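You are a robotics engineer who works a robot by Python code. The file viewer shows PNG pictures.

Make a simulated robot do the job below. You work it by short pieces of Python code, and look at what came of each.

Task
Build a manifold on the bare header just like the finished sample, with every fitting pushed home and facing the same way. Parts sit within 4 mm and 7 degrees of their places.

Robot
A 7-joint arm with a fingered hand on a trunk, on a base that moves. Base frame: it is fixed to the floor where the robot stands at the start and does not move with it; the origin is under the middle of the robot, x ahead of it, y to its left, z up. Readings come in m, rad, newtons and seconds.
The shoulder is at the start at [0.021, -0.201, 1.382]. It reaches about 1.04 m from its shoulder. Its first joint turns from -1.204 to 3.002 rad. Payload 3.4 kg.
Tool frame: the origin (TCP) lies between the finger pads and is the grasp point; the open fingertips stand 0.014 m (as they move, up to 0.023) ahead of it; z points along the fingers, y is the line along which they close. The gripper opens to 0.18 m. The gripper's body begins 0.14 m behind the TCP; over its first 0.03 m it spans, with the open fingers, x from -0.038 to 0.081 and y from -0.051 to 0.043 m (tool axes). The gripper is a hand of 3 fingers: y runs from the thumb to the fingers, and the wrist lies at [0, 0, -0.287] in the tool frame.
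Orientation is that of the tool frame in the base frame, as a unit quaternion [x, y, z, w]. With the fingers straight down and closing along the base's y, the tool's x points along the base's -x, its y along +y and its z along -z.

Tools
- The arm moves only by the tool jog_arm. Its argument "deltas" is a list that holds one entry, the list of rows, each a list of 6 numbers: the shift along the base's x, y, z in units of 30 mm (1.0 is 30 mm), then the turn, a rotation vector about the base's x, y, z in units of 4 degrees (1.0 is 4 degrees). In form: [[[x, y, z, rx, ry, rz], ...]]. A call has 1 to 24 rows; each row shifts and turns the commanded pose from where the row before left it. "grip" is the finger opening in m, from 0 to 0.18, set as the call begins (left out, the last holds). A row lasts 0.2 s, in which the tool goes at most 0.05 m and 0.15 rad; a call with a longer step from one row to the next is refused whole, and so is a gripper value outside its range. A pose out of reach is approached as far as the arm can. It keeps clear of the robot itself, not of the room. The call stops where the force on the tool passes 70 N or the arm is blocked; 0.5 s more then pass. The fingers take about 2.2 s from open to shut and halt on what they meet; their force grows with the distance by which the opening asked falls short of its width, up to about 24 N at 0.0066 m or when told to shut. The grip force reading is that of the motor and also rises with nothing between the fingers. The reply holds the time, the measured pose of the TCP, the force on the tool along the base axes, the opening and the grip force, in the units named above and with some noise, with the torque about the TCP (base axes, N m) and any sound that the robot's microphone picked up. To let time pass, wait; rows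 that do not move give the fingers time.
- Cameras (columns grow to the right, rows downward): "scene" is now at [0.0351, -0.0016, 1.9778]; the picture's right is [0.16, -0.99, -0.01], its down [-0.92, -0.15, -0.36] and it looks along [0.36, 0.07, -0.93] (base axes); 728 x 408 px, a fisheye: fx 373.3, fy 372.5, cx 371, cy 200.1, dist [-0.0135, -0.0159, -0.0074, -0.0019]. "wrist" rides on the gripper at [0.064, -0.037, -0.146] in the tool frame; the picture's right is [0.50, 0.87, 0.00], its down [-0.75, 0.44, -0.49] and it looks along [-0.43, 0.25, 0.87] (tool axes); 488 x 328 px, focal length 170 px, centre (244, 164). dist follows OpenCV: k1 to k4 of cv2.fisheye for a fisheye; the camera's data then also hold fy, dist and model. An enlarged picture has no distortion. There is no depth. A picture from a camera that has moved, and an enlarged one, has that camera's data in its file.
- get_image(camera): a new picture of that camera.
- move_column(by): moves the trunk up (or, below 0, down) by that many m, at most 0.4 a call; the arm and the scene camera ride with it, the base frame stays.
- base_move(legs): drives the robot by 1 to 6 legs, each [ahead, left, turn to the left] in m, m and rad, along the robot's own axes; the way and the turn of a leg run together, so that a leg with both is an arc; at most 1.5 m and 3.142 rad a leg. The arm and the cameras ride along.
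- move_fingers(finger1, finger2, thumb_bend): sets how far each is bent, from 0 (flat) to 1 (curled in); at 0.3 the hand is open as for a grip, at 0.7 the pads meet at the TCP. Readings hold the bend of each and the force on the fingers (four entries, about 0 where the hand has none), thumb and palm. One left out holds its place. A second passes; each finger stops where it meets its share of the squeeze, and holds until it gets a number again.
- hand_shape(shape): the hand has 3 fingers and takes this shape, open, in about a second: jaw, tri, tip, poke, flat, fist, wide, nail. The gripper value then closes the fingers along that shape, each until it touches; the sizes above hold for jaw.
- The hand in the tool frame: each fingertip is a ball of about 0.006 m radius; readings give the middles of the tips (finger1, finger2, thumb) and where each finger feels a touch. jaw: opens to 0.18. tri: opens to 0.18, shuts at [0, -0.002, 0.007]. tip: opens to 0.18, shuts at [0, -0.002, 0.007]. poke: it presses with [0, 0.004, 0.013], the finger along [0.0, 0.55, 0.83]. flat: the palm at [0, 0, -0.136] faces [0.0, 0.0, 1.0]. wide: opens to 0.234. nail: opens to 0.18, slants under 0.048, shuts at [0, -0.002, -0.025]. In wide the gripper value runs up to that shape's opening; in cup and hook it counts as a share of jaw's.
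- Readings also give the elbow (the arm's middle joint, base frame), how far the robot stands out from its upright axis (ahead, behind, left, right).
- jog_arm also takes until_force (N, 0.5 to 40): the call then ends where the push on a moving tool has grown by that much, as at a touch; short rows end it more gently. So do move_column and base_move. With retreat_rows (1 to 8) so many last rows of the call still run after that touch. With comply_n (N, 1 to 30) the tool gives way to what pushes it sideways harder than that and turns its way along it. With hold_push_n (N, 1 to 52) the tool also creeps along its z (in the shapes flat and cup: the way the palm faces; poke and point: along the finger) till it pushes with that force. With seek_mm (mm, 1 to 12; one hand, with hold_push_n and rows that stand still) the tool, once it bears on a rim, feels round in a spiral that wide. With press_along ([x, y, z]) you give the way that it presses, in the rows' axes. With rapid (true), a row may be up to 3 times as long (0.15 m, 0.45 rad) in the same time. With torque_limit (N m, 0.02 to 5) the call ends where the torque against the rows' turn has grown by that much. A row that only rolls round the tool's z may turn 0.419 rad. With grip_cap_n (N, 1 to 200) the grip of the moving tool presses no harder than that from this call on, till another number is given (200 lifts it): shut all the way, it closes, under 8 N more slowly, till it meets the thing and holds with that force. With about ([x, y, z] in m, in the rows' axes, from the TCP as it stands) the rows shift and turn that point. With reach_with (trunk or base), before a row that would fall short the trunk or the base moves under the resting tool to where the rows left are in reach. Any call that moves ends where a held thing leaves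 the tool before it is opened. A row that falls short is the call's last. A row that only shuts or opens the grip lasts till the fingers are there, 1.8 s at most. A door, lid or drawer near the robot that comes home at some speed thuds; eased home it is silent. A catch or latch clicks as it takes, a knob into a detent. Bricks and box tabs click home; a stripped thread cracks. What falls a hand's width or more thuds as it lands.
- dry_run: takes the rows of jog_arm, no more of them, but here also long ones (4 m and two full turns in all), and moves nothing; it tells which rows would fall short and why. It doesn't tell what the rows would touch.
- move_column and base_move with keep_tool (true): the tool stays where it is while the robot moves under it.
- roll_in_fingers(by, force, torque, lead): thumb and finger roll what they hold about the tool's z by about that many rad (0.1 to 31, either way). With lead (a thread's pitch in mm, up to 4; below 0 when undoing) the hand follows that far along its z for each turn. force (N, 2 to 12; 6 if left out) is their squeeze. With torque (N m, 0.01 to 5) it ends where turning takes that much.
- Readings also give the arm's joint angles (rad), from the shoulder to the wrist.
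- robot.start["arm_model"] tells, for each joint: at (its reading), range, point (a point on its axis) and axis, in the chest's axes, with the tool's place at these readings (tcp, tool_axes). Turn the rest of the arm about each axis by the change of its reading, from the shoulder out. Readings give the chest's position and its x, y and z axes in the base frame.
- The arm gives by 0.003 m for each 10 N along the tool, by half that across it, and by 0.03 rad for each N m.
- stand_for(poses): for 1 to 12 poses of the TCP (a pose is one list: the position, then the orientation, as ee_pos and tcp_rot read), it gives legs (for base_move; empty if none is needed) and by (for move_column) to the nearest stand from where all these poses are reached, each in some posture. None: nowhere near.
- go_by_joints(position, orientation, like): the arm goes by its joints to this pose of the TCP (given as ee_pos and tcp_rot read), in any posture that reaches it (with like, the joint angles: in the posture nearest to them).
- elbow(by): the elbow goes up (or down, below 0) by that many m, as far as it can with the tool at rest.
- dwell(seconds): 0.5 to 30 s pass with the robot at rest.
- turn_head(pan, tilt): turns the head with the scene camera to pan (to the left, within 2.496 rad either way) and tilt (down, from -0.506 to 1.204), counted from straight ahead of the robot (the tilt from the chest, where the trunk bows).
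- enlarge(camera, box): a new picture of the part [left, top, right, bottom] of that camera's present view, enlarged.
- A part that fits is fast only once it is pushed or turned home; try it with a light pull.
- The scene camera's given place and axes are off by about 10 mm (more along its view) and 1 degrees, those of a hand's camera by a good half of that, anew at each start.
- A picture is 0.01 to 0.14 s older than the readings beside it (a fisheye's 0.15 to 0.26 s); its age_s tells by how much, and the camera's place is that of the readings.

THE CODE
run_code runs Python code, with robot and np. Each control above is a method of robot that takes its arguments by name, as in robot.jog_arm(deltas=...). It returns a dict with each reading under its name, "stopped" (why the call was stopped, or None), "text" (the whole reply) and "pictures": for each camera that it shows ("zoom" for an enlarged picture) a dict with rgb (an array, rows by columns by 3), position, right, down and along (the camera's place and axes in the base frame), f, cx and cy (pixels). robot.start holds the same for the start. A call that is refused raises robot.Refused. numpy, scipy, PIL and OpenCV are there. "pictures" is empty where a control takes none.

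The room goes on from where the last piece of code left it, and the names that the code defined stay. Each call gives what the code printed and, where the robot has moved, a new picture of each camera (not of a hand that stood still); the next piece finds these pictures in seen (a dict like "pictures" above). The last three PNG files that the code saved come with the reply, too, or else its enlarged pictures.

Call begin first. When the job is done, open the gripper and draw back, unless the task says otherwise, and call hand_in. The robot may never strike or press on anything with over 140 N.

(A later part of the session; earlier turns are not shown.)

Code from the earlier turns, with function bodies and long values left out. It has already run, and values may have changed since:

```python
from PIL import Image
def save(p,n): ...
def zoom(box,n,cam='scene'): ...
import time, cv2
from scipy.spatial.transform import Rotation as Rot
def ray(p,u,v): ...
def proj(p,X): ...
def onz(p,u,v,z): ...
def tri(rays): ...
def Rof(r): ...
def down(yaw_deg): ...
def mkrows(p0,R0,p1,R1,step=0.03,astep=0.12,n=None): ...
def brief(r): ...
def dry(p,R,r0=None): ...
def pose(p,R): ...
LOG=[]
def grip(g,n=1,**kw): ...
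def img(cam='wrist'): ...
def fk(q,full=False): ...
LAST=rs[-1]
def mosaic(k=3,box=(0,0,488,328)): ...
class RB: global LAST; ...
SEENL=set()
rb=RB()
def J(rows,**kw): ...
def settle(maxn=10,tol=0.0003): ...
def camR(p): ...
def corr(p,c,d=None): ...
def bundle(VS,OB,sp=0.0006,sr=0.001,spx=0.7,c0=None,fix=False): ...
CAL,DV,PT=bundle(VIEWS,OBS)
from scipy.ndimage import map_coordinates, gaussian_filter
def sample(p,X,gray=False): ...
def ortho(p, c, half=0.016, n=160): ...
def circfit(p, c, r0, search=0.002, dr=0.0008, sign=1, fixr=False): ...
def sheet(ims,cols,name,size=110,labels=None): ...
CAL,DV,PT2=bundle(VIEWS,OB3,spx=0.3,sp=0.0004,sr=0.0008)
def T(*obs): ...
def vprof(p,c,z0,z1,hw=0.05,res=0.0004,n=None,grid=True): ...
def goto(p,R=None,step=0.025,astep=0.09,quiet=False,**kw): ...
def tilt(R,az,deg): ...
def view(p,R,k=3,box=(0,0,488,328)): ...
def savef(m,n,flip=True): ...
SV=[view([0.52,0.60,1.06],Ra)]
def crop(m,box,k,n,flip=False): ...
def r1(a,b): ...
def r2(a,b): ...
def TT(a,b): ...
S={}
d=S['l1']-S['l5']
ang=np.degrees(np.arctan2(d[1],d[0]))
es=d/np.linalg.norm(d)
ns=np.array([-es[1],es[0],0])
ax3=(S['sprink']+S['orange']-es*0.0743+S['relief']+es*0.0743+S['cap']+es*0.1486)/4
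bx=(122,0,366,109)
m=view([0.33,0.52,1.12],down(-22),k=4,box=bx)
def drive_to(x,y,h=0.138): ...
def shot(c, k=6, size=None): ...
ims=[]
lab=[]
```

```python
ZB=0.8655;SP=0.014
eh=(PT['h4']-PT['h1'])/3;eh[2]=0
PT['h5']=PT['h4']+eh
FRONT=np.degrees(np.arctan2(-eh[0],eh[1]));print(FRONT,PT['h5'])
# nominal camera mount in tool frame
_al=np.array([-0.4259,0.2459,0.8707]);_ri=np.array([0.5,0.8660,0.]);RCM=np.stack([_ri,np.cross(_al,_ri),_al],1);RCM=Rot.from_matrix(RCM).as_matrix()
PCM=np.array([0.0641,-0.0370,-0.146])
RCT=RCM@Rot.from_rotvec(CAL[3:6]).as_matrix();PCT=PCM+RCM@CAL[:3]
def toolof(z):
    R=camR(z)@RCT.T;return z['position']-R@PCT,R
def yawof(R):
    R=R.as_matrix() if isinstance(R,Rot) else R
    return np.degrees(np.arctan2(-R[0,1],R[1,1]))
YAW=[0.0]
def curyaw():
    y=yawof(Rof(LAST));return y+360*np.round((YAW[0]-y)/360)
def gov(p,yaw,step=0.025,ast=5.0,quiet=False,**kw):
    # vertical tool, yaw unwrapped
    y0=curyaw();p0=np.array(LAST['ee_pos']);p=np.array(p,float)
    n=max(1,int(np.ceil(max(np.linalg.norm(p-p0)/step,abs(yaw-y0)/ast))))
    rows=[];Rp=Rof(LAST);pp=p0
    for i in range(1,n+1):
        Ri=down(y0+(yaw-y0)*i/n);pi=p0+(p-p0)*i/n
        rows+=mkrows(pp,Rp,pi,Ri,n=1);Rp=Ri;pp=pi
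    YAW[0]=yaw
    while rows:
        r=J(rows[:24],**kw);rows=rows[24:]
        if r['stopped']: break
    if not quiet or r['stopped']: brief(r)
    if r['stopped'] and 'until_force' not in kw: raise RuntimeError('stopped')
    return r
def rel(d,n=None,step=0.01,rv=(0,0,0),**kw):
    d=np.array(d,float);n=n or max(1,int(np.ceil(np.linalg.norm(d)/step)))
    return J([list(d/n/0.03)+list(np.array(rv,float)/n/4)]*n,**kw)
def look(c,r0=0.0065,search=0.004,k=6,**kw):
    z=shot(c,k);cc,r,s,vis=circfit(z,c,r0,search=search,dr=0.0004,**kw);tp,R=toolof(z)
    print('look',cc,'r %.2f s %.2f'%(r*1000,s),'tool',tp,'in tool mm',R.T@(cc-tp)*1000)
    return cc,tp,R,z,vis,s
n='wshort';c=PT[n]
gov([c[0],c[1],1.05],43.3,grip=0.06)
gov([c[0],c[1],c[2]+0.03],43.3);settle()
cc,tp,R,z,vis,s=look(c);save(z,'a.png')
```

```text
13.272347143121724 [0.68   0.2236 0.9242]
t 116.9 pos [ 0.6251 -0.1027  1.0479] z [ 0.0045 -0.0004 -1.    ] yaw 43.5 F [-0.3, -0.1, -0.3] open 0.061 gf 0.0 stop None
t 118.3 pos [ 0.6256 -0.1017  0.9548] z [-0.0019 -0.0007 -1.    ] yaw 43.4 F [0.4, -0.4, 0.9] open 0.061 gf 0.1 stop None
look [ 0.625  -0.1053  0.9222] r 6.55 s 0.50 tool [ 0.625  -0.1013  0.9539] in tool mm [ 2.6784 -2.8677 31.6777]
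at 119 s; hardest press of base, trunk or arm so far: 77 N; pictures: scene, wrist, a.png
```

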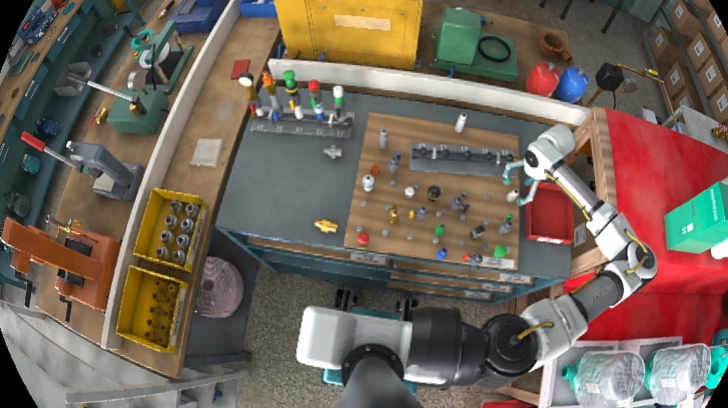

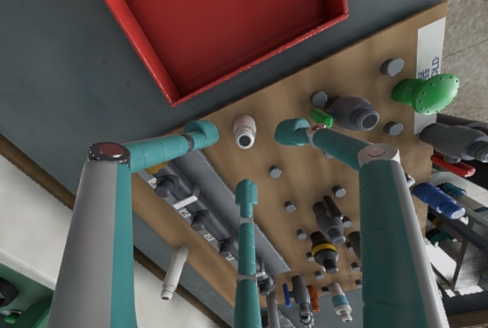

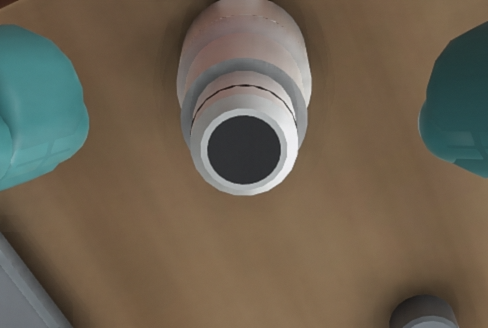

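```python
CLOSE=[(z,cc)]
c=cc.copy()
for dz,y in [(0.03,130),(0.09,130),(0.09,0),(0.03,-50),(0.03,-140),(0.09,-140),(0.06,-77)]:
    gov([c[0],c[1],c[2]+dz],y,quiet=True);settle()
    cc,tp,R,z,vis,s=look(c,search=0.006);CLOSE.append((z,cc));print('   ',y,LAST['ee_pos'])
```

```text
look [ 0.6267 -0.1058  0.9222] r 6.55 s 0.53 tool [ 0.6254 -0.1048  0.9514] in tool mm [ 1.769  -0.4677 29.1934]
    130 [0.6263, -0.1055, 0.9516]
look [ 0.6259 -0.1056  0.9222] r 6.55 s 0.53 tool [ 0.6245 -0.1041  1.012 ] in tool mm [ 1.8811  0.1929 89.7951]
    130 [0.6254, -0.1048, 1.0115]
  >> the head leant on something, up to 60 N
  >> the head leant on something, up to 38 N
  >> the head leant on something, up to 38 N
  >> the head leant on something, up to 38 N
look [ 0.6259 -0.1045  0.9222] r 6.50 s 0.50 tool [ 0.626  -0.1036  1.0116] in tool mm [-0.5878 -1.5346 89.3758]
    0 [0.6258, -0.104, 1.0129]
  >> the head leant on something, up to 37 N
look [ 0.624  -0.1051  0.9222] r 6.50 s 0.56 tool [ 0.6225 -0.1064  0.9517] in tool mm [ 0.1766  2.1351 29.4155]
    -50 [0.6237, -0.1062, 0.9518]
look [ 0.6255 -0.1045  0.9222] r 6.50 s 0.56 tool [ 0.6248 -0.1063  0.9514] in tool mm [ 1.6846 -0.9422 29.1773]
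    -140 [0.6269, -0.1055, 0.9517]
look [ 0.6256 -0.1052  0.9222] r 6.55 s 0.54 tool [ 0.6226 -0.1054  1.0128] in tool mm [ 2.2947  2.0188 90.5962]
    -140 [0.6246, -0.1043, 1.0128]
look [ 0.6258 -0.1044  0.9222] r 6.55 s 0.56 tool [ 0.624  -0.1069  0.9811] in tool mm [ 2.0933  2.5542 58.896 ]
    -77 [0.6243, -0.1068, 0.9806]
at 150 s; hardest press of base, trunk or arm so far: 77 N; pictures: scene, wrist, 297_zoom.png, 302_zoom.png, 307_zoom.png
```

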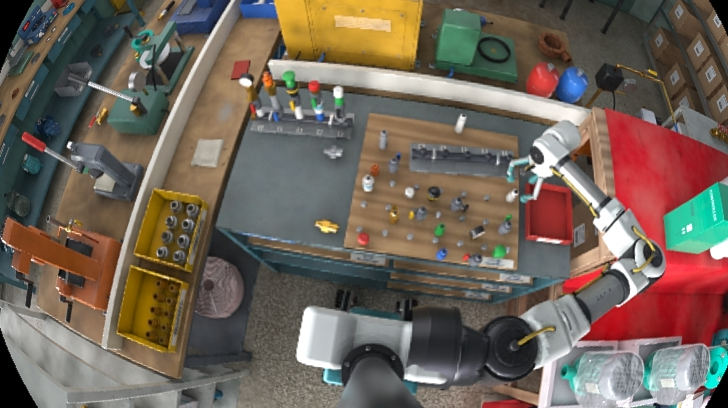

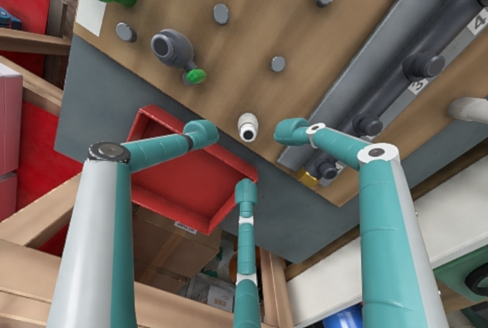

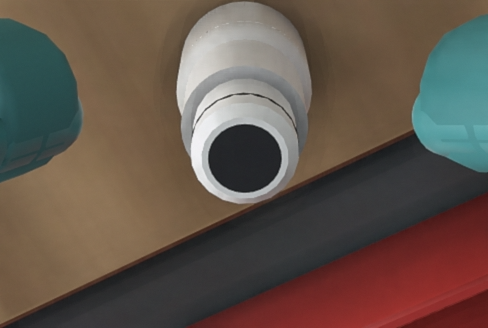

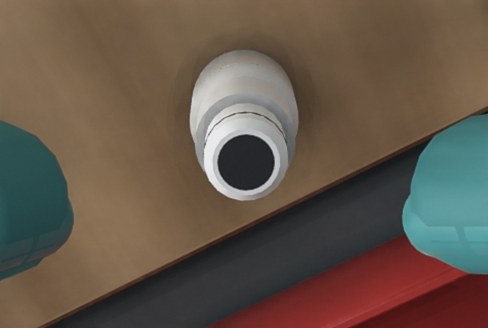

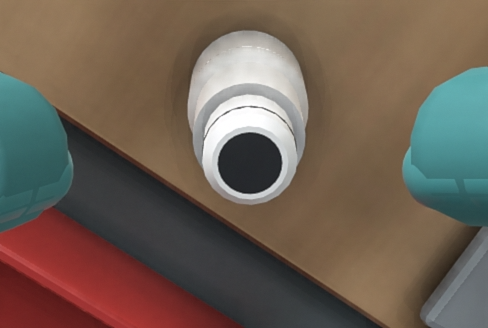

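```python
for i,(nm,kw,r) in enumerate(LOG[-40:]):
    print(nm,r['t'],r['ee_pos'],r['joint angles'],r['chest position'],r['head pan, tilt'],[l for l in r['text'].split('\n') if 'leant' in l])
print([r['text'] for nm,kw,r in LOG if 'leant' in r['text']][0])
```

```text
jog_arm 99.5 [0.4494, 0.5482, 1.2207] [1.7, 0.386, -1.382, 2.011, 1.772, -1.733, 0.602] [0.0049, 0.4483, 1.3922] [0.166, 1.201] []
jog_arm 102.3 [0.3314, 0.5202, 1.1191] [1.553, 0.436, -1.504, 2.407, 1.606, -1.63, 0.918] [0.0032, 0.4475, 1.3933] [0.166, 1.201] []
dwell 102.8 [0.3316, 0.5202, 1.1192] [1.555, 0.436, -1.504, 2.407, 1.606, -1.63, 0.918] [0.0033, 0.4474, 1.3933] [0.166, 1.201] []
dwell 103.3 [0.3316, 0.5202, 1.1192] [1.555, 0.436, -1.504, 2.407, 1.606, -1.63, 0.918] [0.0033, 0.4474, 1.3933] [0.166, 1.201] []
jog_arm 105.8 [0.4785, 0.3497, 1.1511] [1.616, 0.894, -1.44, 2.236, 1.691, -1.682, -0.089] [0.0041, 0.4451, 1.3806] [0.166, 1.201] []
base_move 108.0 [0.5214, 0.1265, 1.1529] [1.618, 0.888, -1.44, 2.236, 1.691, -1.684, -0.086] [0.046, 0.2206, 1.3806] [0.166, 1.201] []
dwell 110.5 [0.5213, 0.1228, 1.1508] [1.618, 0.881, -1.44, 2.236, 1.691, -1.686, -0.079] [0.0466, 0.2139, 1.3801] [0.166, 1.201] []
dwell 111.0 [0.5213, 0.1123, 1.151] [1.616, 0.894, -1.438, 2.236, 1.691, -1.682, -0.087] [0.0475, 0.2071, 1.381] [0.166, 1.201] []
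dwell 111.5 [0.5224, 0.1218, 1.1514] [1.618, 0.888, -1.44, 2.236, 1.691, -1.684, -0.084] [0.0473, 0.2147, 1.3796] [0.166, 1.201] []
dwell 112.0 [0.523, 0.1169, 1.1512] [1.616, 0.888, -1.44, 2.236, 1.691, -1.684, -0.084] [0.0474, 0.2082, 1.3794] [0.166, 1.201] []
dwell 112.5 [0.5214, 0.1185, 1.1514] [1.616, 0.89, -1.44, 2.236, 1.691, -1.684, -0.086] [0.048, 0.2113, 1.3792] [0.166, 1.201] []
dwell 113.1 [0.5223, 0.1175, 1.1517] [1.616, 0.89, -1.44, 2.236, 1.691, -1.684, -0.086] [0.0483, 0.2114, 1.3804] [0.166, 1.201] []
dwell 113.6 [0.5224, 0.1176, 1.1518] [1.616, 0.888, -1.44, 2.236, 1.691, -1.684, -0.084] [0.0483, 0.2113, 1.3804] [0.166, 1.201] []
jog_arm 116.9 [0.6251, -0.1027, 1.0479] [1.37, 1.164, -1.478, 1.874, 1.459, -1.508, -1.487] [0.0482, 0.2092, 1.3989] [0.166, 1.201] []
jog_arm 118.3 [0.6256, -0.1017, 0.9548] [1.237, 1.122, -1.525, 1.801, 1.363, -1.36, -1.497] [0.0473, 0.2102, 1.3893] [0.166, 1.201] []
dwell 118.8 [0.6257, -0.1016, 0.9545] [1.236, 1.122, -1.525, 1.801, 1.361, -1.358, -1.496] [0.0473, 0.2102, 1.3893] [0.166, 1.201] []
dwell 119.3 [0.6257, -0.1016, 0.9545] [1.236, 1.122, -1.525, 1.801, 1.361, -1.358, -1.496] [0.0474, 0.2102, 1.3892] [0.166, 1.201] []
jog_arm 123.5 [0.6264, -0.1053, 0.9518] [1.473, 1.117, -1.827, 1.796, 1.447, -1.246, -2.997] [0.0479, 0.2092, 1.388] [0.166, 1.201] []
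dwell 124.1 [0.6263, -0.1054, 0.9517] [1.475, 1.117, -1.827, 1.796, 1.447, -1.248, -2.997] [0.0479, 0.2093, 1.388] [0.166, 1.201] []
dwell 124.6 [0.6263, -0.1055, 0.9516] [1.473, 1.117, -1.827, 1.796, 1.447, -1.248, -2.997] [0.048, 0.2092, 1.388] [0.166, 1.201] []
jog_arm 125.7 [0.6256, -0.1049, 1.0114] [1.566, 1.155, -1.794, 1.859, 1.492, -1.349, -2.995] [0.0469, 0.209, 1.389] [0.166, 1.201] []
dwell 126.2 [0.6253, -0.1049, 1.0115] [1.566, 1.154, -1.794, 1.859, 1.494, -1.351, -2.993] [0.047, 0.209, 1.389] [0.166, 1.201] []
dwell 126.7 [0.6254, -0.1048, 1.0115] [1.566, 1.154, -1.794, 1.859, 1.494, -1.351, -2.993] [0.0471, 0.2089, 1.389] [0.166, 1.201] []
jog_arm 132.0 [0.6262, -0.1039, 1.013] [1.491, 1.15, -1.719, 1.84, 1.478, -1.37, -0.993] [0.047, 0.2105, 1.399] [0.166, 1.194] ['the head leant on something, up to 60 N']
jog_arm 133.1 [0.6261, -0.1038, 1.0135] [1.477, 1.152, -1.7, 1.84, 1.478, -1.374, -0.742] [0.0471, 0.2105, 1.399] [0.166, 1.194] ['the head leant on something, up to 38 N']
dwell 133.6 [0.6259, -0.1039, 1.013] [1.477, 1.152, -1.7, 1.841, 1.478, -1.374, -0.742] [0.047, 0.2105, 1.399] [0.166, 1.194] ['the head leant on something, up to 38 N']
dwell 134.1 [0.6258, -0.104, 1.0129] [1.477, 1.154, -1.7, 1.841, 1.478, -1.374, -0.742] [0.047, 0.2105, 1.399] [0.166, 1.194] ['the head leant on something, up to 38 N']
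jog_arm 136.9 [0.6236, -0.1059, 0.9514] [1.384, 1.126, -1.721, 1.805, 1.405, -1.288, 0.148] [0.0472, 0.2094, 1.3896] [0.166, 1.201] ['the head leant on something, up to 37 N']
dwell 137.4 [0.6236, -0.1061, 0.9515] [1.384, 1.126, -1.719, 1.805, 1.405, -1.29, 0.147] [0.0472, 0.2094, 1.3896] [0.166, 1.201] []
dwell 137.9 [0.6237, -0.1062, 0.9518] [1.384, 1.126, -1.719, 1.805, 1.405, -1.29, 0.147] [0.0472, 0.2094, 1.3896] [0.166, 1.201] []
dwell 138.4 [0.6237, -0.1062, 0.9518] [1.384, 1.126, -1.719, 1.805, 1.405, -1.29, 0.147] [0.0472, 0.2094, 1.3896] [0.166, 1.201] []
jog_arm 142.5 [0.6268, -0.1056, 0.9516] [1.337, 1.127, -1.658, 1.796, 1.396, -1.302, 1.702] [0.0472, 0.2093, 1.3897] [0.166, 1.201] []
dwell 143.0 [0.6269, -0.1055, 0.9516] [1.337, 1.127, -1.658, 1.796, 1.396, -1.302, 1.702] [0.0472, 0.2094, 1.3897] [0.166, 1.201] []
dwell 143.5 [0.6269, -0.1055, 0.9517] [1.337, 1.127, -1.658, 1.796, 1.396, -1.302, 1.702] [0.0472, 0.2094, 1.3897] [0.166, 1.201] []
jog_arm 144.6 [0.6246, -0.1045, 1.0126] [1.407, 1.164, -1.595, 1.859, 1.452, -1.421, 1.71] [0.0472, 0.2093, 1.3897] [0.166, 1.201] []
dwell 145.1 [0.6246, -0.1043, 1.0129] [1.407, 1.164, -1.595, 1.859, 1.454, -1.422, 1.71] [0.0472, 0.2093, 1.3897] [0.166, 1.201] []
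dwell 145.6 [0.6246, -0.1043, 1.0128] [1.407, 1.164, -1.595, 1.859, 1.454, -1.421, 1.71] [0.0471, 0.2093, 1.3897] [0.166, 1.201] []
jog_arm 148.8 [0.6244, -0.1067, 0.9804] [1.377, 1.145, -1.646, 1.824, 1.424, -1.353, 0.609] [0.0476, 0.2099, 1.3935] [0.166, 1.201] []
dwell 149.3 [0.6243, -0.1068, 0.9805] [1.377, 1.145, -1.648, 1.824, 1.424, -1.354, 0.609] [0.0474, 0.2098, 1.3935] [0.166, 1.201] []
dwell 149.8 [0.6243, -0.1068, 0.9806] [1.379, 1.145, -1.648, 1.824, 1.424, -1.354, 0.609] [0.0474, 0.2098, 1.3935] [0.166, 1.201] []
t: 132.0
ee_pos: [0.6262, -0.1039, 1.013]
tcp_rot: [-0.129, 0.992, 0.001, -0.004]
wrist_force: [0.1, 0.8, -0.1]
ft_torque: [0.01, 0.0, 0.0]
opening: 0.0611
gripper_force: 0.1
shape: jaw
bend: [0.57, 0.57, 0.56]
finger forces: [0.1, 0.0, 0.0, 0.1, 0.0, 0.1]
fingertips: [[0.0325, 0.0183, 0.0067], [-0.0308, 0.018, 0.0062], [-0.0005, -0.0352, 0.0069]]
joint angles: [1.491, 1.15, -1.719, 1.84, 1.478, -1.37, -0.993]
elbow: [0.3199, -0.2889, 1.3768]
joints allow a turn about the tool's z of: [4.014, -1.92]
the head leant on something, up to 60 N
trunk travel left (down, up): [-0.496, 0.046]
robot x, y, heading: [0.0439, 0.2172, 0.133]
stands out: [0.604, 0.286, 0.27, 0.622]
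chest position: [0.047, 0.2105, 1.399]
chest axes: [[0.9911, 0.133, -0.0039], [-0.1329, 0.9911, 0.0055], [0.0046, -0.0049, 1.0]]
head pan, tilt: [0.166, 1.194]
hardest press of base, trunk or arm so far: 77 N
stops so far: 1
at 150 s; hardest press of base, trunk or arm so far: 77 N; pictures: none, as the robot has not moved
```

```python
gov([c[0],c[1],1.03],-77)
r=rb.move_column(by=-0.09,keep_tool=True);settle();brief(LAST);print(LAST['chest position'],LAST['trunk travel left (down, up)'])
r=rb.turn_head(pan=0.0,tilt=-0.3);save(img('scene'),'a.png')
r=rb.turn_head(pan=0.0,tilt=1.1);print(LAST['chest position'])
```

```text
t 150.8 pos [ 0.6252 -0.1056  1.0309] z [ 0.005  -0.0066 -1.    ] yaw -77.2 F [-1.3, 0.2, -0.1] open 0.0611 gf 0.1 stop None
t 153.8 pos [ 0.6253 -0.1067  1.0319] z [ 0.005  -0.0066 -1.    ] yaw -77.2 F [-1.0, 0.8, -0.3] open 0.0611 gf 0.0 stop None
[0.0496, 0.2101, 1.3034] [-0.407, 0.135]
[0.0496, 0.2101, 1.3034]
at 158 s; hardest press of base, trunk or arm so far: 77 N; pictures: scene, wrist, a.png
```

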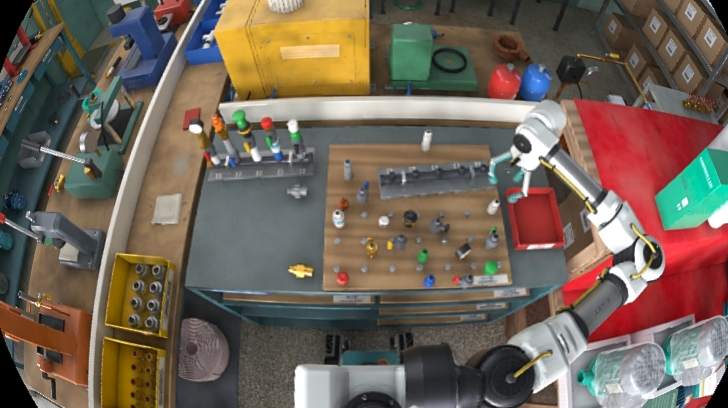

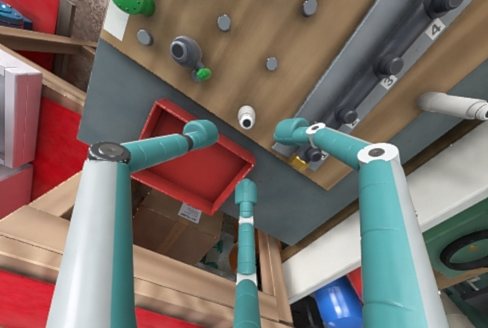

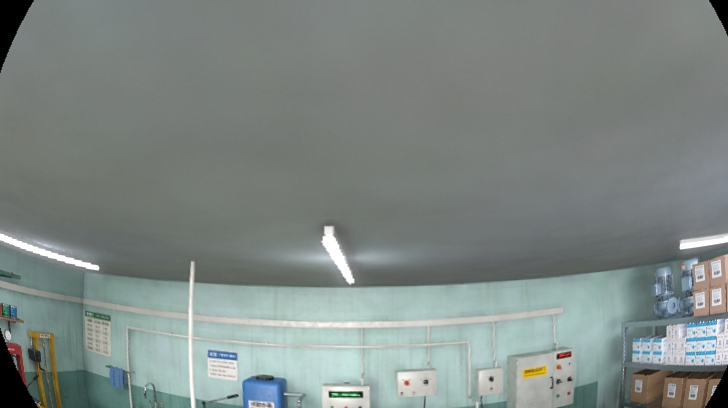

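```python
PT['wshort']=np.array([0.6256,-0.1051,0.922])
def guard():
    assert LAST['chest position'][2]<1.37,'trunk too high'
def level_rv(R,yaw=None):
    # rotation (deg) that makes the tool vertical
    Rt=down(yawof(R) if yaw is None else yaw)
    return np.degrees((Rt*Rot.from_matrix(R).inv()).as_rotvec())
def centre(c,ztcp,yaw=None,tol=0.0005,iters=3,r0=0.0065,lookf=None,off=np.zeros(2)):
    # servo the TCP over c (xy) at height ztcp
    for i in range(iters+1):
        cc,tp,R,z,vis,s=(lookf or look)(c,r0) ;c=cc
        d=np.array([*(cc[:2]+off-tp[:2]),ztcp-tp[2]]);rv=level_rv(R,yaw)
        if (np.linalg.norm(d[:2])<tol and abs(d[2])<0.0015 and np.linalg.norm(rv[:2])<0.45) or i==iters: break
        if abs(d[2])<0.001: d[2]=0
        if np.linalg.norm(rv)<0.2: rv=rv*0
        kw=dict(until_force=4) if d[2]<-0.005 else {}
        r=rel(d,rv=rv,step=0.005,**kw)
        if r['stopped']: raise RuntimeError('touch')
        settle()
    return cc,tp,R,z,vis
c=PT['wshort']
gov([c[0],c[1],c[2]+0.025],-76.7,grip=0.05);settle()
cc,tp,R,z,vis=centre(c,ZB+0.036)
save(z,'a.png');guard()
```

```text
t 159.2 pos [ 0.6248 -0.1042  0.9477] z [-0.0007  0.0056 -1.    ] yaw -76.2 F [-0.4, 0.3, 0.4] open 0.0495 gf 0.0 stop None
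look [ 0.6252 -0.1041  0.922 ] r 6.55 s 0.55 tool [ 0.6234 -0.1035  0.9466] in tool mm [-1.069   1.6805 24.6206]
look [ 0.625 -0.105  0.922] r 6.50 s 0.57 tool [ 0.6262 -0.1062  0.9013] in tool mm [  1.489   -0.9289 -20.6715]
look [ 0.6254 -0.1035  0.922 ] r 6.55 s 0.58 tool [ 0.6255 -0.1039  0.9011] in tool mm [  0.3931  -0.0179 -20.9432]
at 165 s; hardest press of base, trunk or arm so far: 77 N; pictures: scene, wrist, a.png
```

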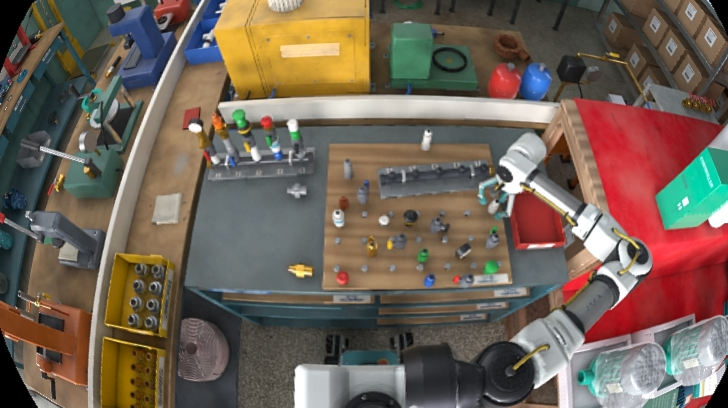

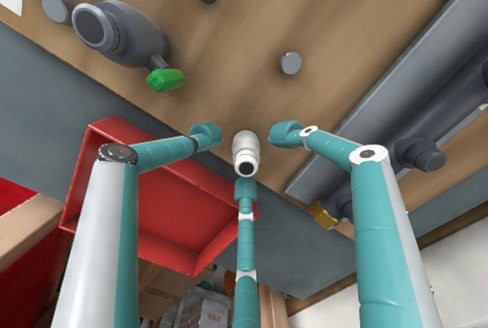

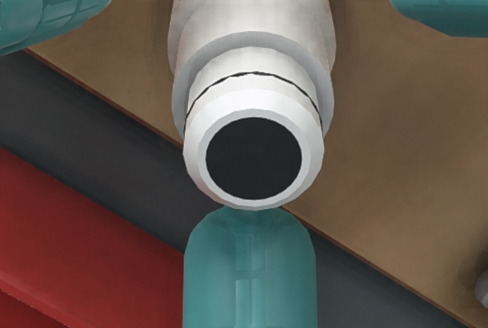

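```python
z0=shot(c+[0,0,-0.025],4)
r=grip(0.034,1);r=grip(0.0,2);settle();r=LAST
print(r['text'])
z1=shot(c+[0,0,-0.025],4)
Image.fromarray(np.hstack([z0['rgb'],z1['rgb']])).save('a.png')
cc,tp,R,z,vis,s=look(c)
```

```text
>> touch: [[0.0102, 0.0076, 0.0069], [-0.0118, 0.0072, 0.0065], [-0.0006, -0.0105, 0.0065]]
  >> touch: [[0.0109, 0.0074, 0.0076], [-0.0124, 0.0068, 0.0066], [0.0006, -0.01, 0.006]]
  >> touch: [[0.0116, 0.0082, 0.0071], [-0.0115, 0.0079, 0.0066], [-0.0003, -0.0098, 0.0063]]
t: 168.9
ee_pos: [0.6267, -0.1043, 0.9007]
tcp_rot: [0.617, 0.787, 0.002, -0.002]
wrist_force: [0.2, -0.1, -0.5]
mean force: [0.2, -0.12, -0.17]
ft_torque: [-0.01, -0.04, 0.01]
opening: 0.0206
gripper_force: 23.9
shape: jaw
bend: [0.66, 0.65, 0.66]
finger forces: [22.4, 22.1, 0.0, 0.0, 22.5, 0.0]
fingertips: [[0.0139, 0.0096, 0.0065], [-0.0141, 0.0095, 0.0065], [0.0001, -0.0134, 0.0053]]
touch: [[0.0116, 0.0082, 0.0071], [-0.0115, 0.0079, 0.0066], [-0.0003, -0.0098, 0.0063]]
joint angles: [1.412, 1.157, -1.644, 1.845, 1.436, -1.368, 0.599]
elbow: [0.315, -0.2919, 1.2675]
trunk travel left (down, up): [-0.407, 0.135]
robot x, y, heading: [0.0439, 0.2172, 0.133]
stands out: [0.587, 0.286, 0.27, 0.621]
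chest position: [0.0496, 0.2109, 1.3014]
chest axes: [[0.991, 0.133, -0.0152], [-0.1329, 0.9911, 0.0055], [0.0158, -0.0035, 0.9999]]
head pan, tilt: [-0.002, 1.098]
hardest press of base, trunk or arm so far: 77 N
stops so far: 1
look [ 0.6291 -0.1028  0.922 ] r 6.55 s 0.54 tool [ 0.6256 -0.1038  0.9011] in tool mm [  0.22     3.5899 -20.9471]
at 169 s; hardest press of base, trunk or arm so far: 77 N; pictures: scene, wrist, a.png
```

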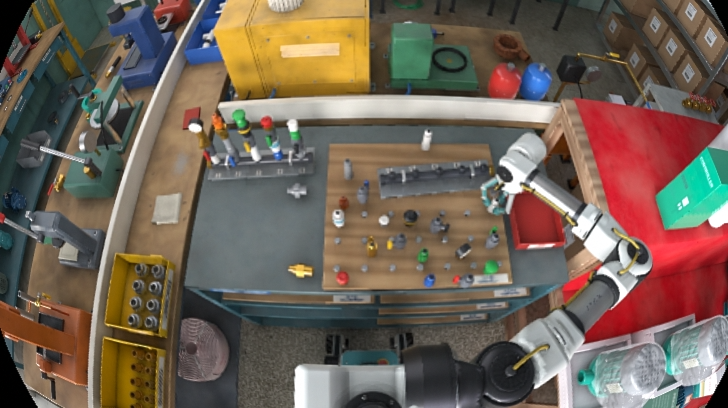

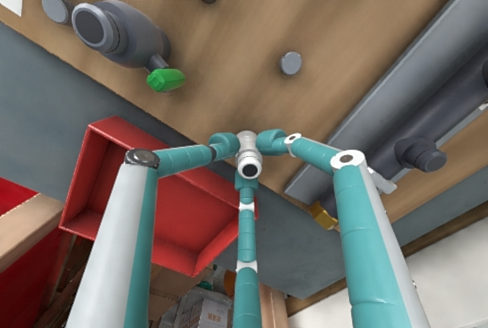

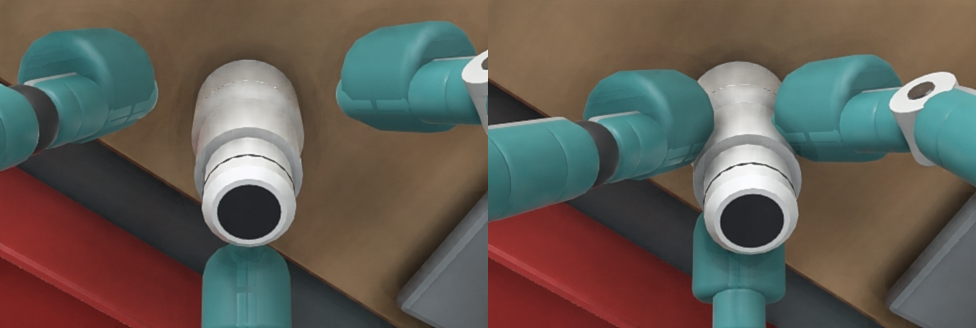

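```python
def arcfit(p,c,r0,azs,search=0.005,sign=0,dr=0.0):
    # horizontal circle; only world azimuths azs (deg) are scored; colour gradient
    c=np.array(c,float);res=0.0001;half=r0+search+dr+0.002;n=int(2*half/res)
    im=ortho(p,c,n*res/2,n).astype(float)
    g=gaussian_filter(np.log(im+10),(1.5,1.5,0));G=[np.gradient(g[...,k]) for k in range(3)]
    a_=np.radians(azs);sn=-np.cos(a_);cs=-np.sin(a_)
    def score(a,b,r):
        yy=(n-1)/2+a[...,None]+r*sn;xx=(n-1)/2+b[...,None]+r*cs
        v=np.sqrt(sum((map_coordinates(gy,[yy,xx],order=1)*sn+map_coordinates(gx,[yy,xx],order=1)*cs)**2 for gy,gx in G))
        return np.sqrt(v).mean(-1)
    k=search/res;A,B=np.meshgrid(np.arange(-k,k+1,1.),np.arange(-k,k+1,1.),indexing='ij');best=(-1,)
    for r in np.arange((r0-dr)/res,(r0+dr)/res+.1,1):
        s=score(A,B,r);i=np.unravel_index(s.argmax(),s.shape)
        if s[i]>best[0]: best=(s[i],A[i],B[i],r)
    s,a,b,r=best
    vis=np.ascontiguousarray(im.astype(np.uint8))
    for t,u in zip(sn[::2],cs[::2]): cv2.circle(vis,(int(round((n-1)/2+b+r*u)),int(round((n-1)/2+a+r*t))),1,(255,0,255),-1)
    return c+np.array([-a*res,-b*res,0]),r*res,s,vis
ims=[]
for zz,w,dr in ((z0,85,0.001),(z1,50,0)):
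    tp,R=toolof(zz);az=yawof(R)+210
    top,_,_,_=circfit(zz,c,0.0065,search=0.005,dr=0.0003)
    b,r,s,vis=arcfit(zz,[c[0],c[1],ZB],0.0145 if dr else rr,np.linspace(az-w,az+w,60),dr=dr);ims.append(vis)
    if dr: rr=r
    print(R.T@(top-tp)*1000,R.T@(b-tp)*1000,r,s)
sheet(ims,2,'a.png',420)
sc=img('scene');u,v=proj(sc,c)[0];zoom([u-30,v-30,u+30,v+30],'b.png');
```

```text
[  0.4173  -0.0119 -20.9431] [ 0.2411 -0.0132 35.5567] 0.0142 0.4446110785584655
[  0.22     3.5899 -20.9471] [ 0.4046  0.9487 35.5547] 0.0142 0.49110905376722164
at 169 s; hardest press of base, trunk or arm so far: 77 N; pictures: a.png, b.png
```

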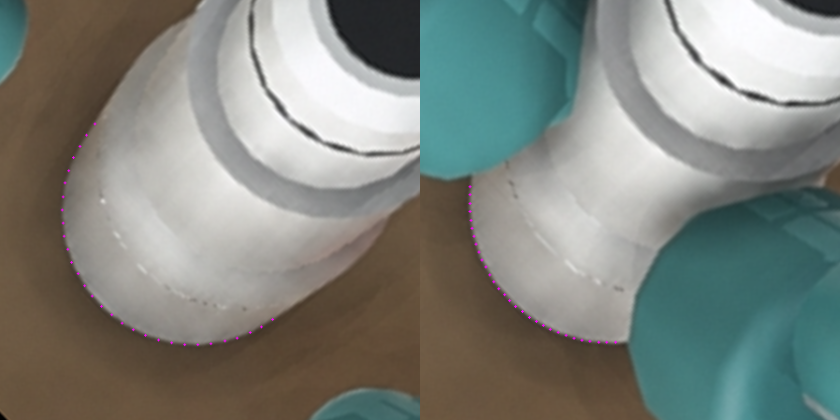

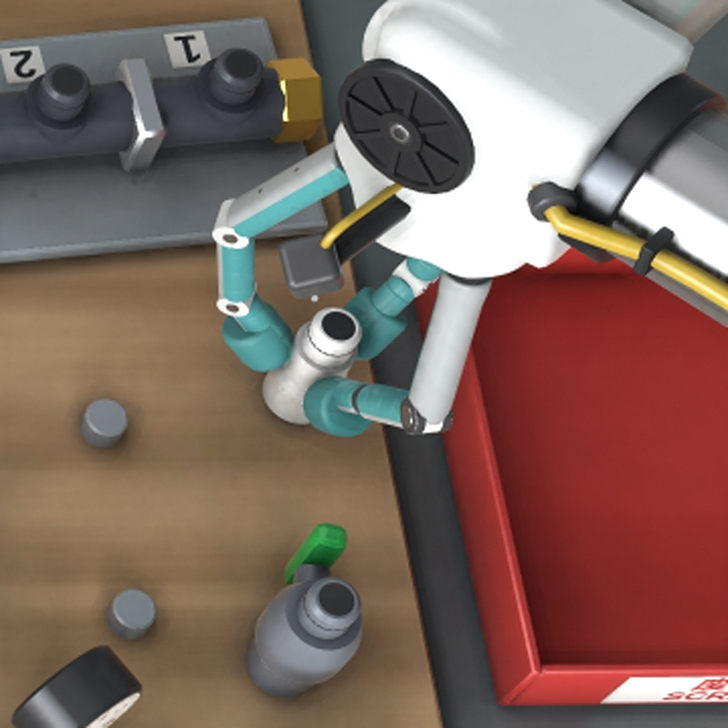

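```python
_g=RB.__getattr__
def quiet_touch():
    pass
class RB:
    def __getattr__(s,n):
        f=getattr(robot,n)
        def g(**kw):
            global LAST
            r=f(**kw)
            if n not in('enlarge','get_image','dry_run','stand_for'):
                LOG.append((n,kw,{k:v for k,v in r.items() if k!='pictures'}));LAST=r
                if r['stopped']: print('!!',n,'stopped:',r['stopped'])
                known=('t:','ee_pos','tcp_rot','wrist_force','mean force','ft_torque','opening','gripper_force','shape','bend','finger forces','fingertips','joint angles','elbow','trunk travel','robot x','stands out','chest','head pan','joints allow','touch:')
                for l in r['text'].split('\n'):
                    if not l.startswith(known) and l not in SEENL:
                        print('  >>',l)
                        if l.startswith(('hardest','stops so')): SEENL.add(l)
                if 'leant' in r['text']: raise RuntimeError('lean')
                guard()
            return r
        return g
rb=RB()
def hold(): print('open',LAST['opening'],'ff',LAST['finger forces'],'tips',LAST['fingertips'],'touch',LAST.get('touch'))
def inhand(zt,H,rb_=0.0142,w=50,rtop=0.0065,search=0.005):
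    # zt: tool z of the part's top; H: its height. returns top and bottom centre in the tool frame
    w0=corr(img(),CAL);tp,R=toolof(w0)
    z=shot(tp+R@np.array([0,0,zt+H*0.45]),4)
    tp,R=toolof(z)
    # express the camera in a frame where the tool is exactly vertical at the origin
    D=down(0).as_matrix();Rc=D@RCT;q=dict(z);q.update(position=D@PCT,right=Rc[:,0],down=Rc[:,1],along=Rc[:,2])
    top,r,s,v1=circfit(q,D@np.array([0,0,zt]),rtop,search=search,dr=0.0003)
    b,_,s2,v2=arcfit(q,D@np.array([0,0,zt+H]),rb_,np.linspace(210-w,210+w,60),search=search)
    top=D.T@top;b=D.T@b;ax=(b-top)/H
    print('in hand top',top*1000,'bottom',b*1000,'tilt deg',np.degrees(ax[:2]),'r %.2f s %.2f %.2f'%(r*1000,s,s2))
    return top,b,[z['rgb'],v1,v2]
grip(0.04,2);settle()
top,b,v=inhand(-0.0209,0.0565)
cc,tp,R,z,vis=centre(c,ZB+0.036)
grip(0.032,1);grip(0.0,3,grip_cap_n=4);settle();hold()
top,b,v=inhand(tp[2]-c[2],0.0565)
rel([0,0,0.012],step=0.004);settle();hold()
top,b,v=inhand(tp[2]-c[2],0.0565)
grip(0.0,3,grip_cap_n=200);settle();hold()
top,b,v=inhand(tp[2]-c[2],0.0565)
sheet(v,3,'a.png',330)
```

```text
in hand top [  0.975   0.3   -20.9  ] bottom [ 0.8  0.3 35.6] tilt deg [-0.1775  0.    ] r 6.45 s 0.54 0.47
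look [ 0.6257 -0.1029  0.922 ] r 6.55 s 0.57 tool [ 0.6255 -0.1038  0.9012] in tool mm [  0.9159   0.329  -20.8401]
look [ 0.625  -0.1031  0.922 ] r 6.50 s 0.57 tool [ 0.6252 -0.1033  0.9009] in tool mm [  0.3789  -0.1219 -21.0792]
open 0.0219 ff [2.7, 2.9, 0.1, 0.0, 2.9, 0.0] tips [[0.0146, 0.0079, 0.0069], [-0.0149, 0.0087, 0.0069], [-0.0008, -0.0151, 0.007]] touch [[0.011, 0.0068, 0.0065], [-0.0111, 0.0074, 0.0074], [0.0005, -0.011, 0.0071]]
in hand top [  1.       0.475  -21.0802] bottom [ 1.1     0.7    35.4198] tilt deg [0.1014 0.2282] r 6.45 s 0.54 0.49
open 0.0211 ff [2.2, 2.8, 0.0, 0.0, 2.7, 0.0] tips [[0.0145, 0.0092, 0.0071], [-0.0158, 0.0093, 0.0078], [-0.0008, -0.0151, 0.007]] touch [[0.0104, 0.0065, 0.0074], [-0.0104, 0.0073, 0.0073], [0.0002, -0.0117, 0.0073]]
in hand top [  0.725    0.85   -21.0802] bottom [ 1.3     0.4    35.4198] tilt deg [ 0.5831 -0.4563] r 6.40 s 0.54 0.49
open 0.0222 ff [15.0, 15.7, 0.0, 0.0, 15.9, 0.0] tips [[0.0142, 0.0073, 0.0059], [-0.0134, 0.0093, 0.0068], [-0.0006, -0.014, 0.0053]] touch [[0.0109, 0.0073, 0.0059], [-0.0111, 0.0071, 0.0067], [-0.0006, -0.0099, 0.0062]]
in hand top [  0.525    2.5    -21.0802] bottom [ 1.1     0.3    35.4198] tilt deg [ 0.5831 -2.231 ] r 6.45 s 0.52 0.49
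at 180 s; hardest press of base, trunk or arm so far: 77 N; pictures: scene, wrist, a.png
```

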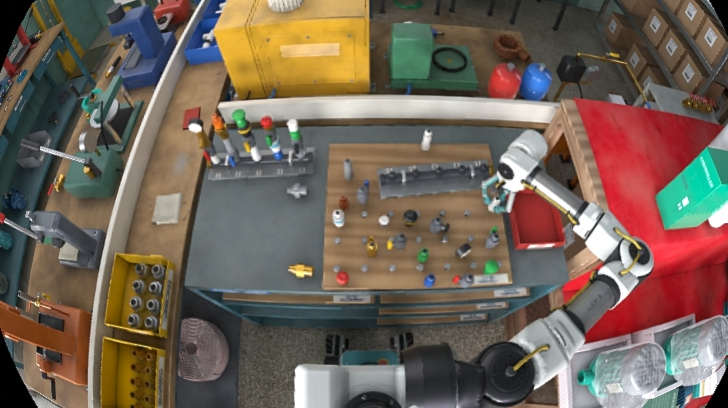

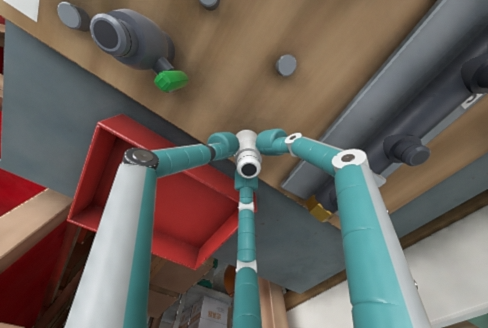

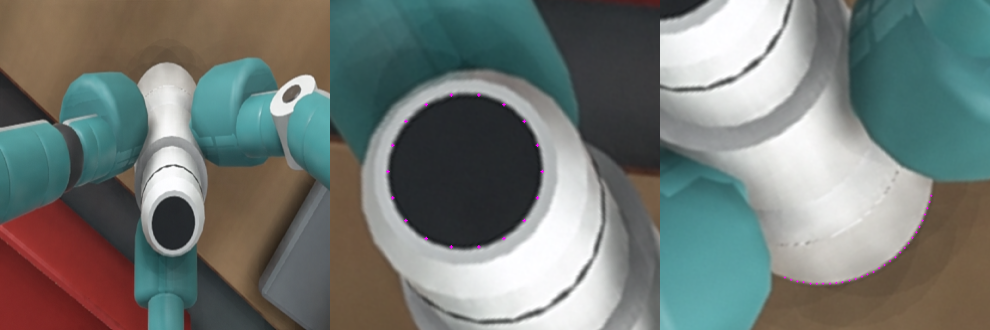

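```python
ZT=-0.02108
grip(0.0,3,grip_cap_n=6);settle();hold()
top,b,v=inhand(ZT,0.0565)
gov([c[0],c[1],1.03],-76.7)
h=PT['h1']
def camdir(yaw): a=np.radians(yaw+210);return np.array([np.cos(a),np.sin(a),0])
gov(h*[1,1,0]+[0,0,1.01]-0.02*camdir(-76.7),-76.7);settle();hold()
top,b,v=inhand(ZT,0.0565)
cc,tp,R,z,vis,s=look(h);print(cc-h)
Image.fromarray(np.hstack([z['rgb'],v[0]])).save('a.png')
```

```text
open 0.0206 ff [4.4, 4.5, 0.0, 0.0, 3.3, 0.0] tips [[0.0141, 0.0074, 0.007], [-0.0146, 0.0092, 0.0084], [0.0003, -0.0153, 0.0067]] touch [[0.0111, 0.0063, 0.0065], [-0.0115, 0.0071, 0.0072], [-0.0002, -0.0109, 0.0066]]
in hand top [  1.1     0.425 -21.08 ] bottom [ 1.5   0.9  35.42] tilt deg [0.4056 0.4817] r 6.45 s 0.54 0.50
t 183.5 pos [ 0.625  -0.1056  1.0295] z [-0.0009 -0.0044 -1.    ] yaw -76.8 F [-0.4, 0.0, 0.3] open 0.0206 gf 3.4 stop None
t 185.5 pos [ 0.762  -0.0804  1.0105] z [-0.0009 -0.0044 -1.    ] yaw -76.8 F [-0.6, 0.1, -0.9] open 0.0206 gf 4.6 stop None
open 0.0206 ff [3.8, 4.3, 0.0, 0.0, 3.0, 0.1] tips [[0.0154, 0.0089, 0.0073], [-0.0146, 0.0092, 0.0084], [0.0003, -0.0153, 0.0067]] touch [[0.0112, 0.0074, 0.0071], [-0.011, 0.0073, 0.0071], [0.0002, -0.0103, 0.0069]]
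in hand top [  1.5    0.6  -21.08] bottom [ 1.2   1.   35.42] tilt deg [-0.3042  0.4056] r 6.45 s 0.54 0.55
look [ 0.7485 -0.067   0.924 ] r 6.65 s 0.26 tool [ 0.7603 -0.0791  1.0102] in tool mm [14.66   -8.8444 86.1714]
[ 0.0002 -0.0015  0.    ]
at 186 s; hardest press of base, trunk or arm so far: 77 N; pictures: scene, wrist, a.png
```

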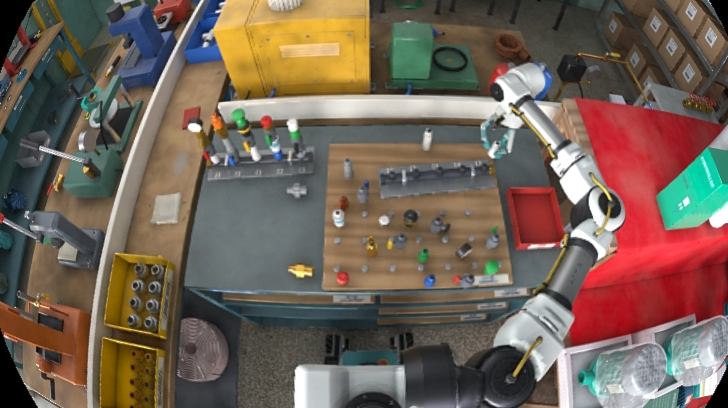

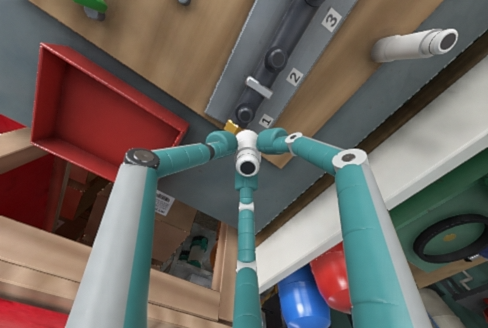

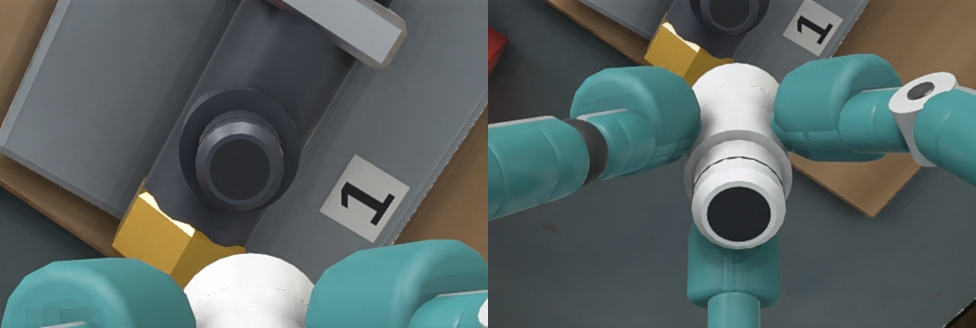

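```python
def align(h,b,clear=0.056,tol=0.0005,iters=4,yaw=None,ax=None):
    # b: part's bottom centre in the tool frame; ax: part's axis (tool frame, pointing down)
    for i in range(iters+1):
        cc,tp,R,z,vis,s=look(h)
        assert s>0.12,'spigot not seen'
        a=R@(np.array([0,0,1.]) if ax is None else ax);a/=np.linalg.norm(a)
        rv=np.cross(a,[0,0,-1.])
        if yaw is not None: rv[2]=np.radians((yaw-yawof(R)+180)%360-180)
        R2=Rot.from_rotvec(rv).as_matrix()@R
        d=cc+[0,0,clear]-(tp+R2@b);rv=np.degrees(rv)
        print('   err mm',d*1000,'deg',rv)
        if (np.linalg.norm(d[:2])<tol and abs(d[2])<0.003 and np.linalg.norm(rv[:2])<0.6 and abs(rv[2])<1) or i==iters: break
        if np.linalg.norm(rv[:2])<0.4 and abs(rv[2])<0.7:
            rv=rv*0;d=cc+[0,0,clear]-(tp+R@b)
        if abs(d[2])<0.002: d[2]=0
        rel(d,rv=rv,step=0.006);settle()
    return cc,tp,R,z,d
cc,tp,R,z,d=align(h,b,yaw=-76.7)
zs=tp[2]-0.056+d[2]  # TCP z when the socket's mouth is level with the spigot's top
rel([d[0],d[1],zs+0.004-tp[2]],step=0.008);settle();brief(LAST)
z1=shot(h,4)
r=rel([0,0,-0.018],step=0.001,until_force=3);brief(r);print('depth',(zs-r['ee_pos'][2])*1000);hold()
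z2=shot(h,4)
Image.fromarray(np.hstack([z['rgb'],z1['rgb'],z2['rgb']])).save('a.png')
```

```text
look [ 0.7485 -0.067   0.924 ] r 6.65 s 0.26 tool [ 0.7603 -0.0791  1.0102] in tool mm [14.66   -8.8444 86.1714]
   err mm [-12.5692  10.6478   5.2074] deg [ 0.1135  0.0822 -0.0753]
look [ 0.7486 -0.0691  0.924 ] r 6.65 s 0.23 tool [ 0.7487 -0.0707  1.0173] in tool mm [ 1.9879  0.1696 93.32  ]
   err mm [-0.8236  0.2233 -1.9071] deg [0.2164 0.1013 0.0248]
look [ 0.7494 -0.0675  0.924 ] r 6.65 s 0.20 tool [ 0.7484 -0.0691  1.0159] in tool mm [ 1.6164  1.1585 91.9722]
   err mm [ 0.2813  0.2353 -0.554 ] deg [0.1275 0.1363 0.1248]
t 193.4 pos [ 0.7483 -0.0687  0.9634] z [ 0.0028  0.0003 -1.    ] yaw -76.8 F [0.4, -0.2, -0.1] open 0.0206 gf 3.6 stop None
t 197.3 pos [ 0.7485 -0.0684  0.9453] z [ 0.0028  0.0003 -1.    ] yaw -76.8 F [0.3, 1.3, -0.8] open 0.0206 gf 4.1 stop None
depth 14.087403027449042
open 0.0206 ff [4.5, 4.0, 0.0, 0.1, 2.8, 0.1] tips [[0.0154, 0.0089, 0.0073], [-0.0146, 0.0092, 0.0084], [0.0003, -0.0153, 0.0067]] touch [[0.0109, 0.0065, 0.0067], [-0.012, 0.0072, 0.0071], [-0.0005, -0.0109, 0.0067]]
at 197 s; hardest press of base, trunk or arm so far: 77 N; pictures: scene, wrist, a.png
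```

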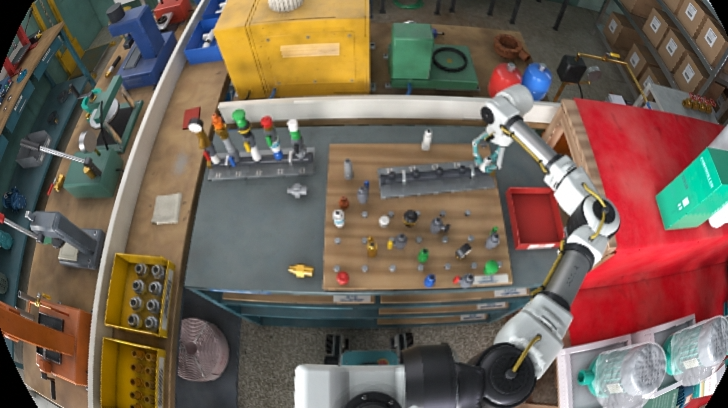

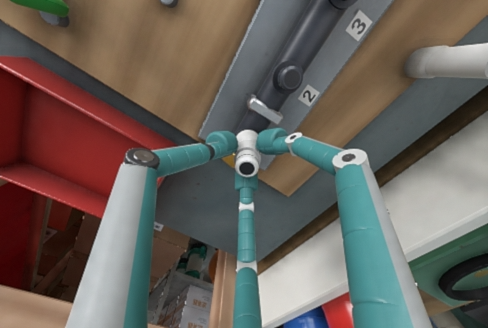

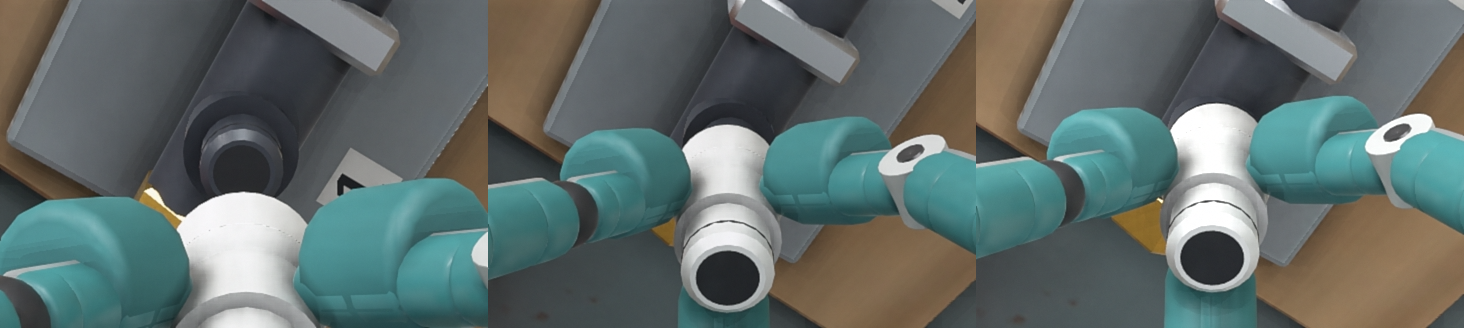

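```python
r=rel([0,0,-0.008],step=0.0005,until_force=3);brief(r);print('depth',(zs-r['ee_pos'][2])*1000);hold()
print(rb.dwell(seconds=0.5)['mean force'])
top,b2,v=inhand(ZT,0.0565)
sc=img('scene');u,v_=proj(sc,h)[0];zoom([u-30,v_-30,u+30,v_+30],'b.png');sheet(v,3,'a.png',330)
```

```text
!! jog_arm stopped: stopped in row 8: the force on the tool changed by as much as was asked; the commanded pose now lies on the row's line, as far along as the tool got
  >> stopped in row 8: the force on the tool changed by as much as was asked; the commanded pose now lies on the row's line, as far along as the tool got
t 199.4 pos [ 0.7484 -0.0688  0.9446] z [ 0.0028  0.0003 -1.    ] yaw -76.8 F [1.0, 1.0, 0.7] open 0.0222 gf 6.4 stop stopped in row 8: the force on the tool changed by as much as was asked; the commanded pose now lies on the row's line, as far along as the tool got
depth 14.787403027449075
open 0.0222 ff [6.1, 6.2, 0.1, 0.0, 4.7, 0.0] tips [[0.0159, 0.0087, 0.0064], [-0.0146, 0.0092, 0.0084], [0.0003, -0.0153, 0.0067]] touch [[0.0109, 0.0069, 0.0071], [-0.0118, 0.0077, 0.0069], [-0.0006, -0.0112, 0.0066]]
[0.09, 0.54, 0.7]
in hand top [  0.8     1.525 -21.08 ] bottom [ 1.6   1.5  35.42] tilt deg [ 0.8113 -0.0254] r 6.45 s 0.54 0.63
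at 200 s; hardest press of base, trunk or arm so far: 77 N; pictures: scene, wrist, b.png, a.png
```

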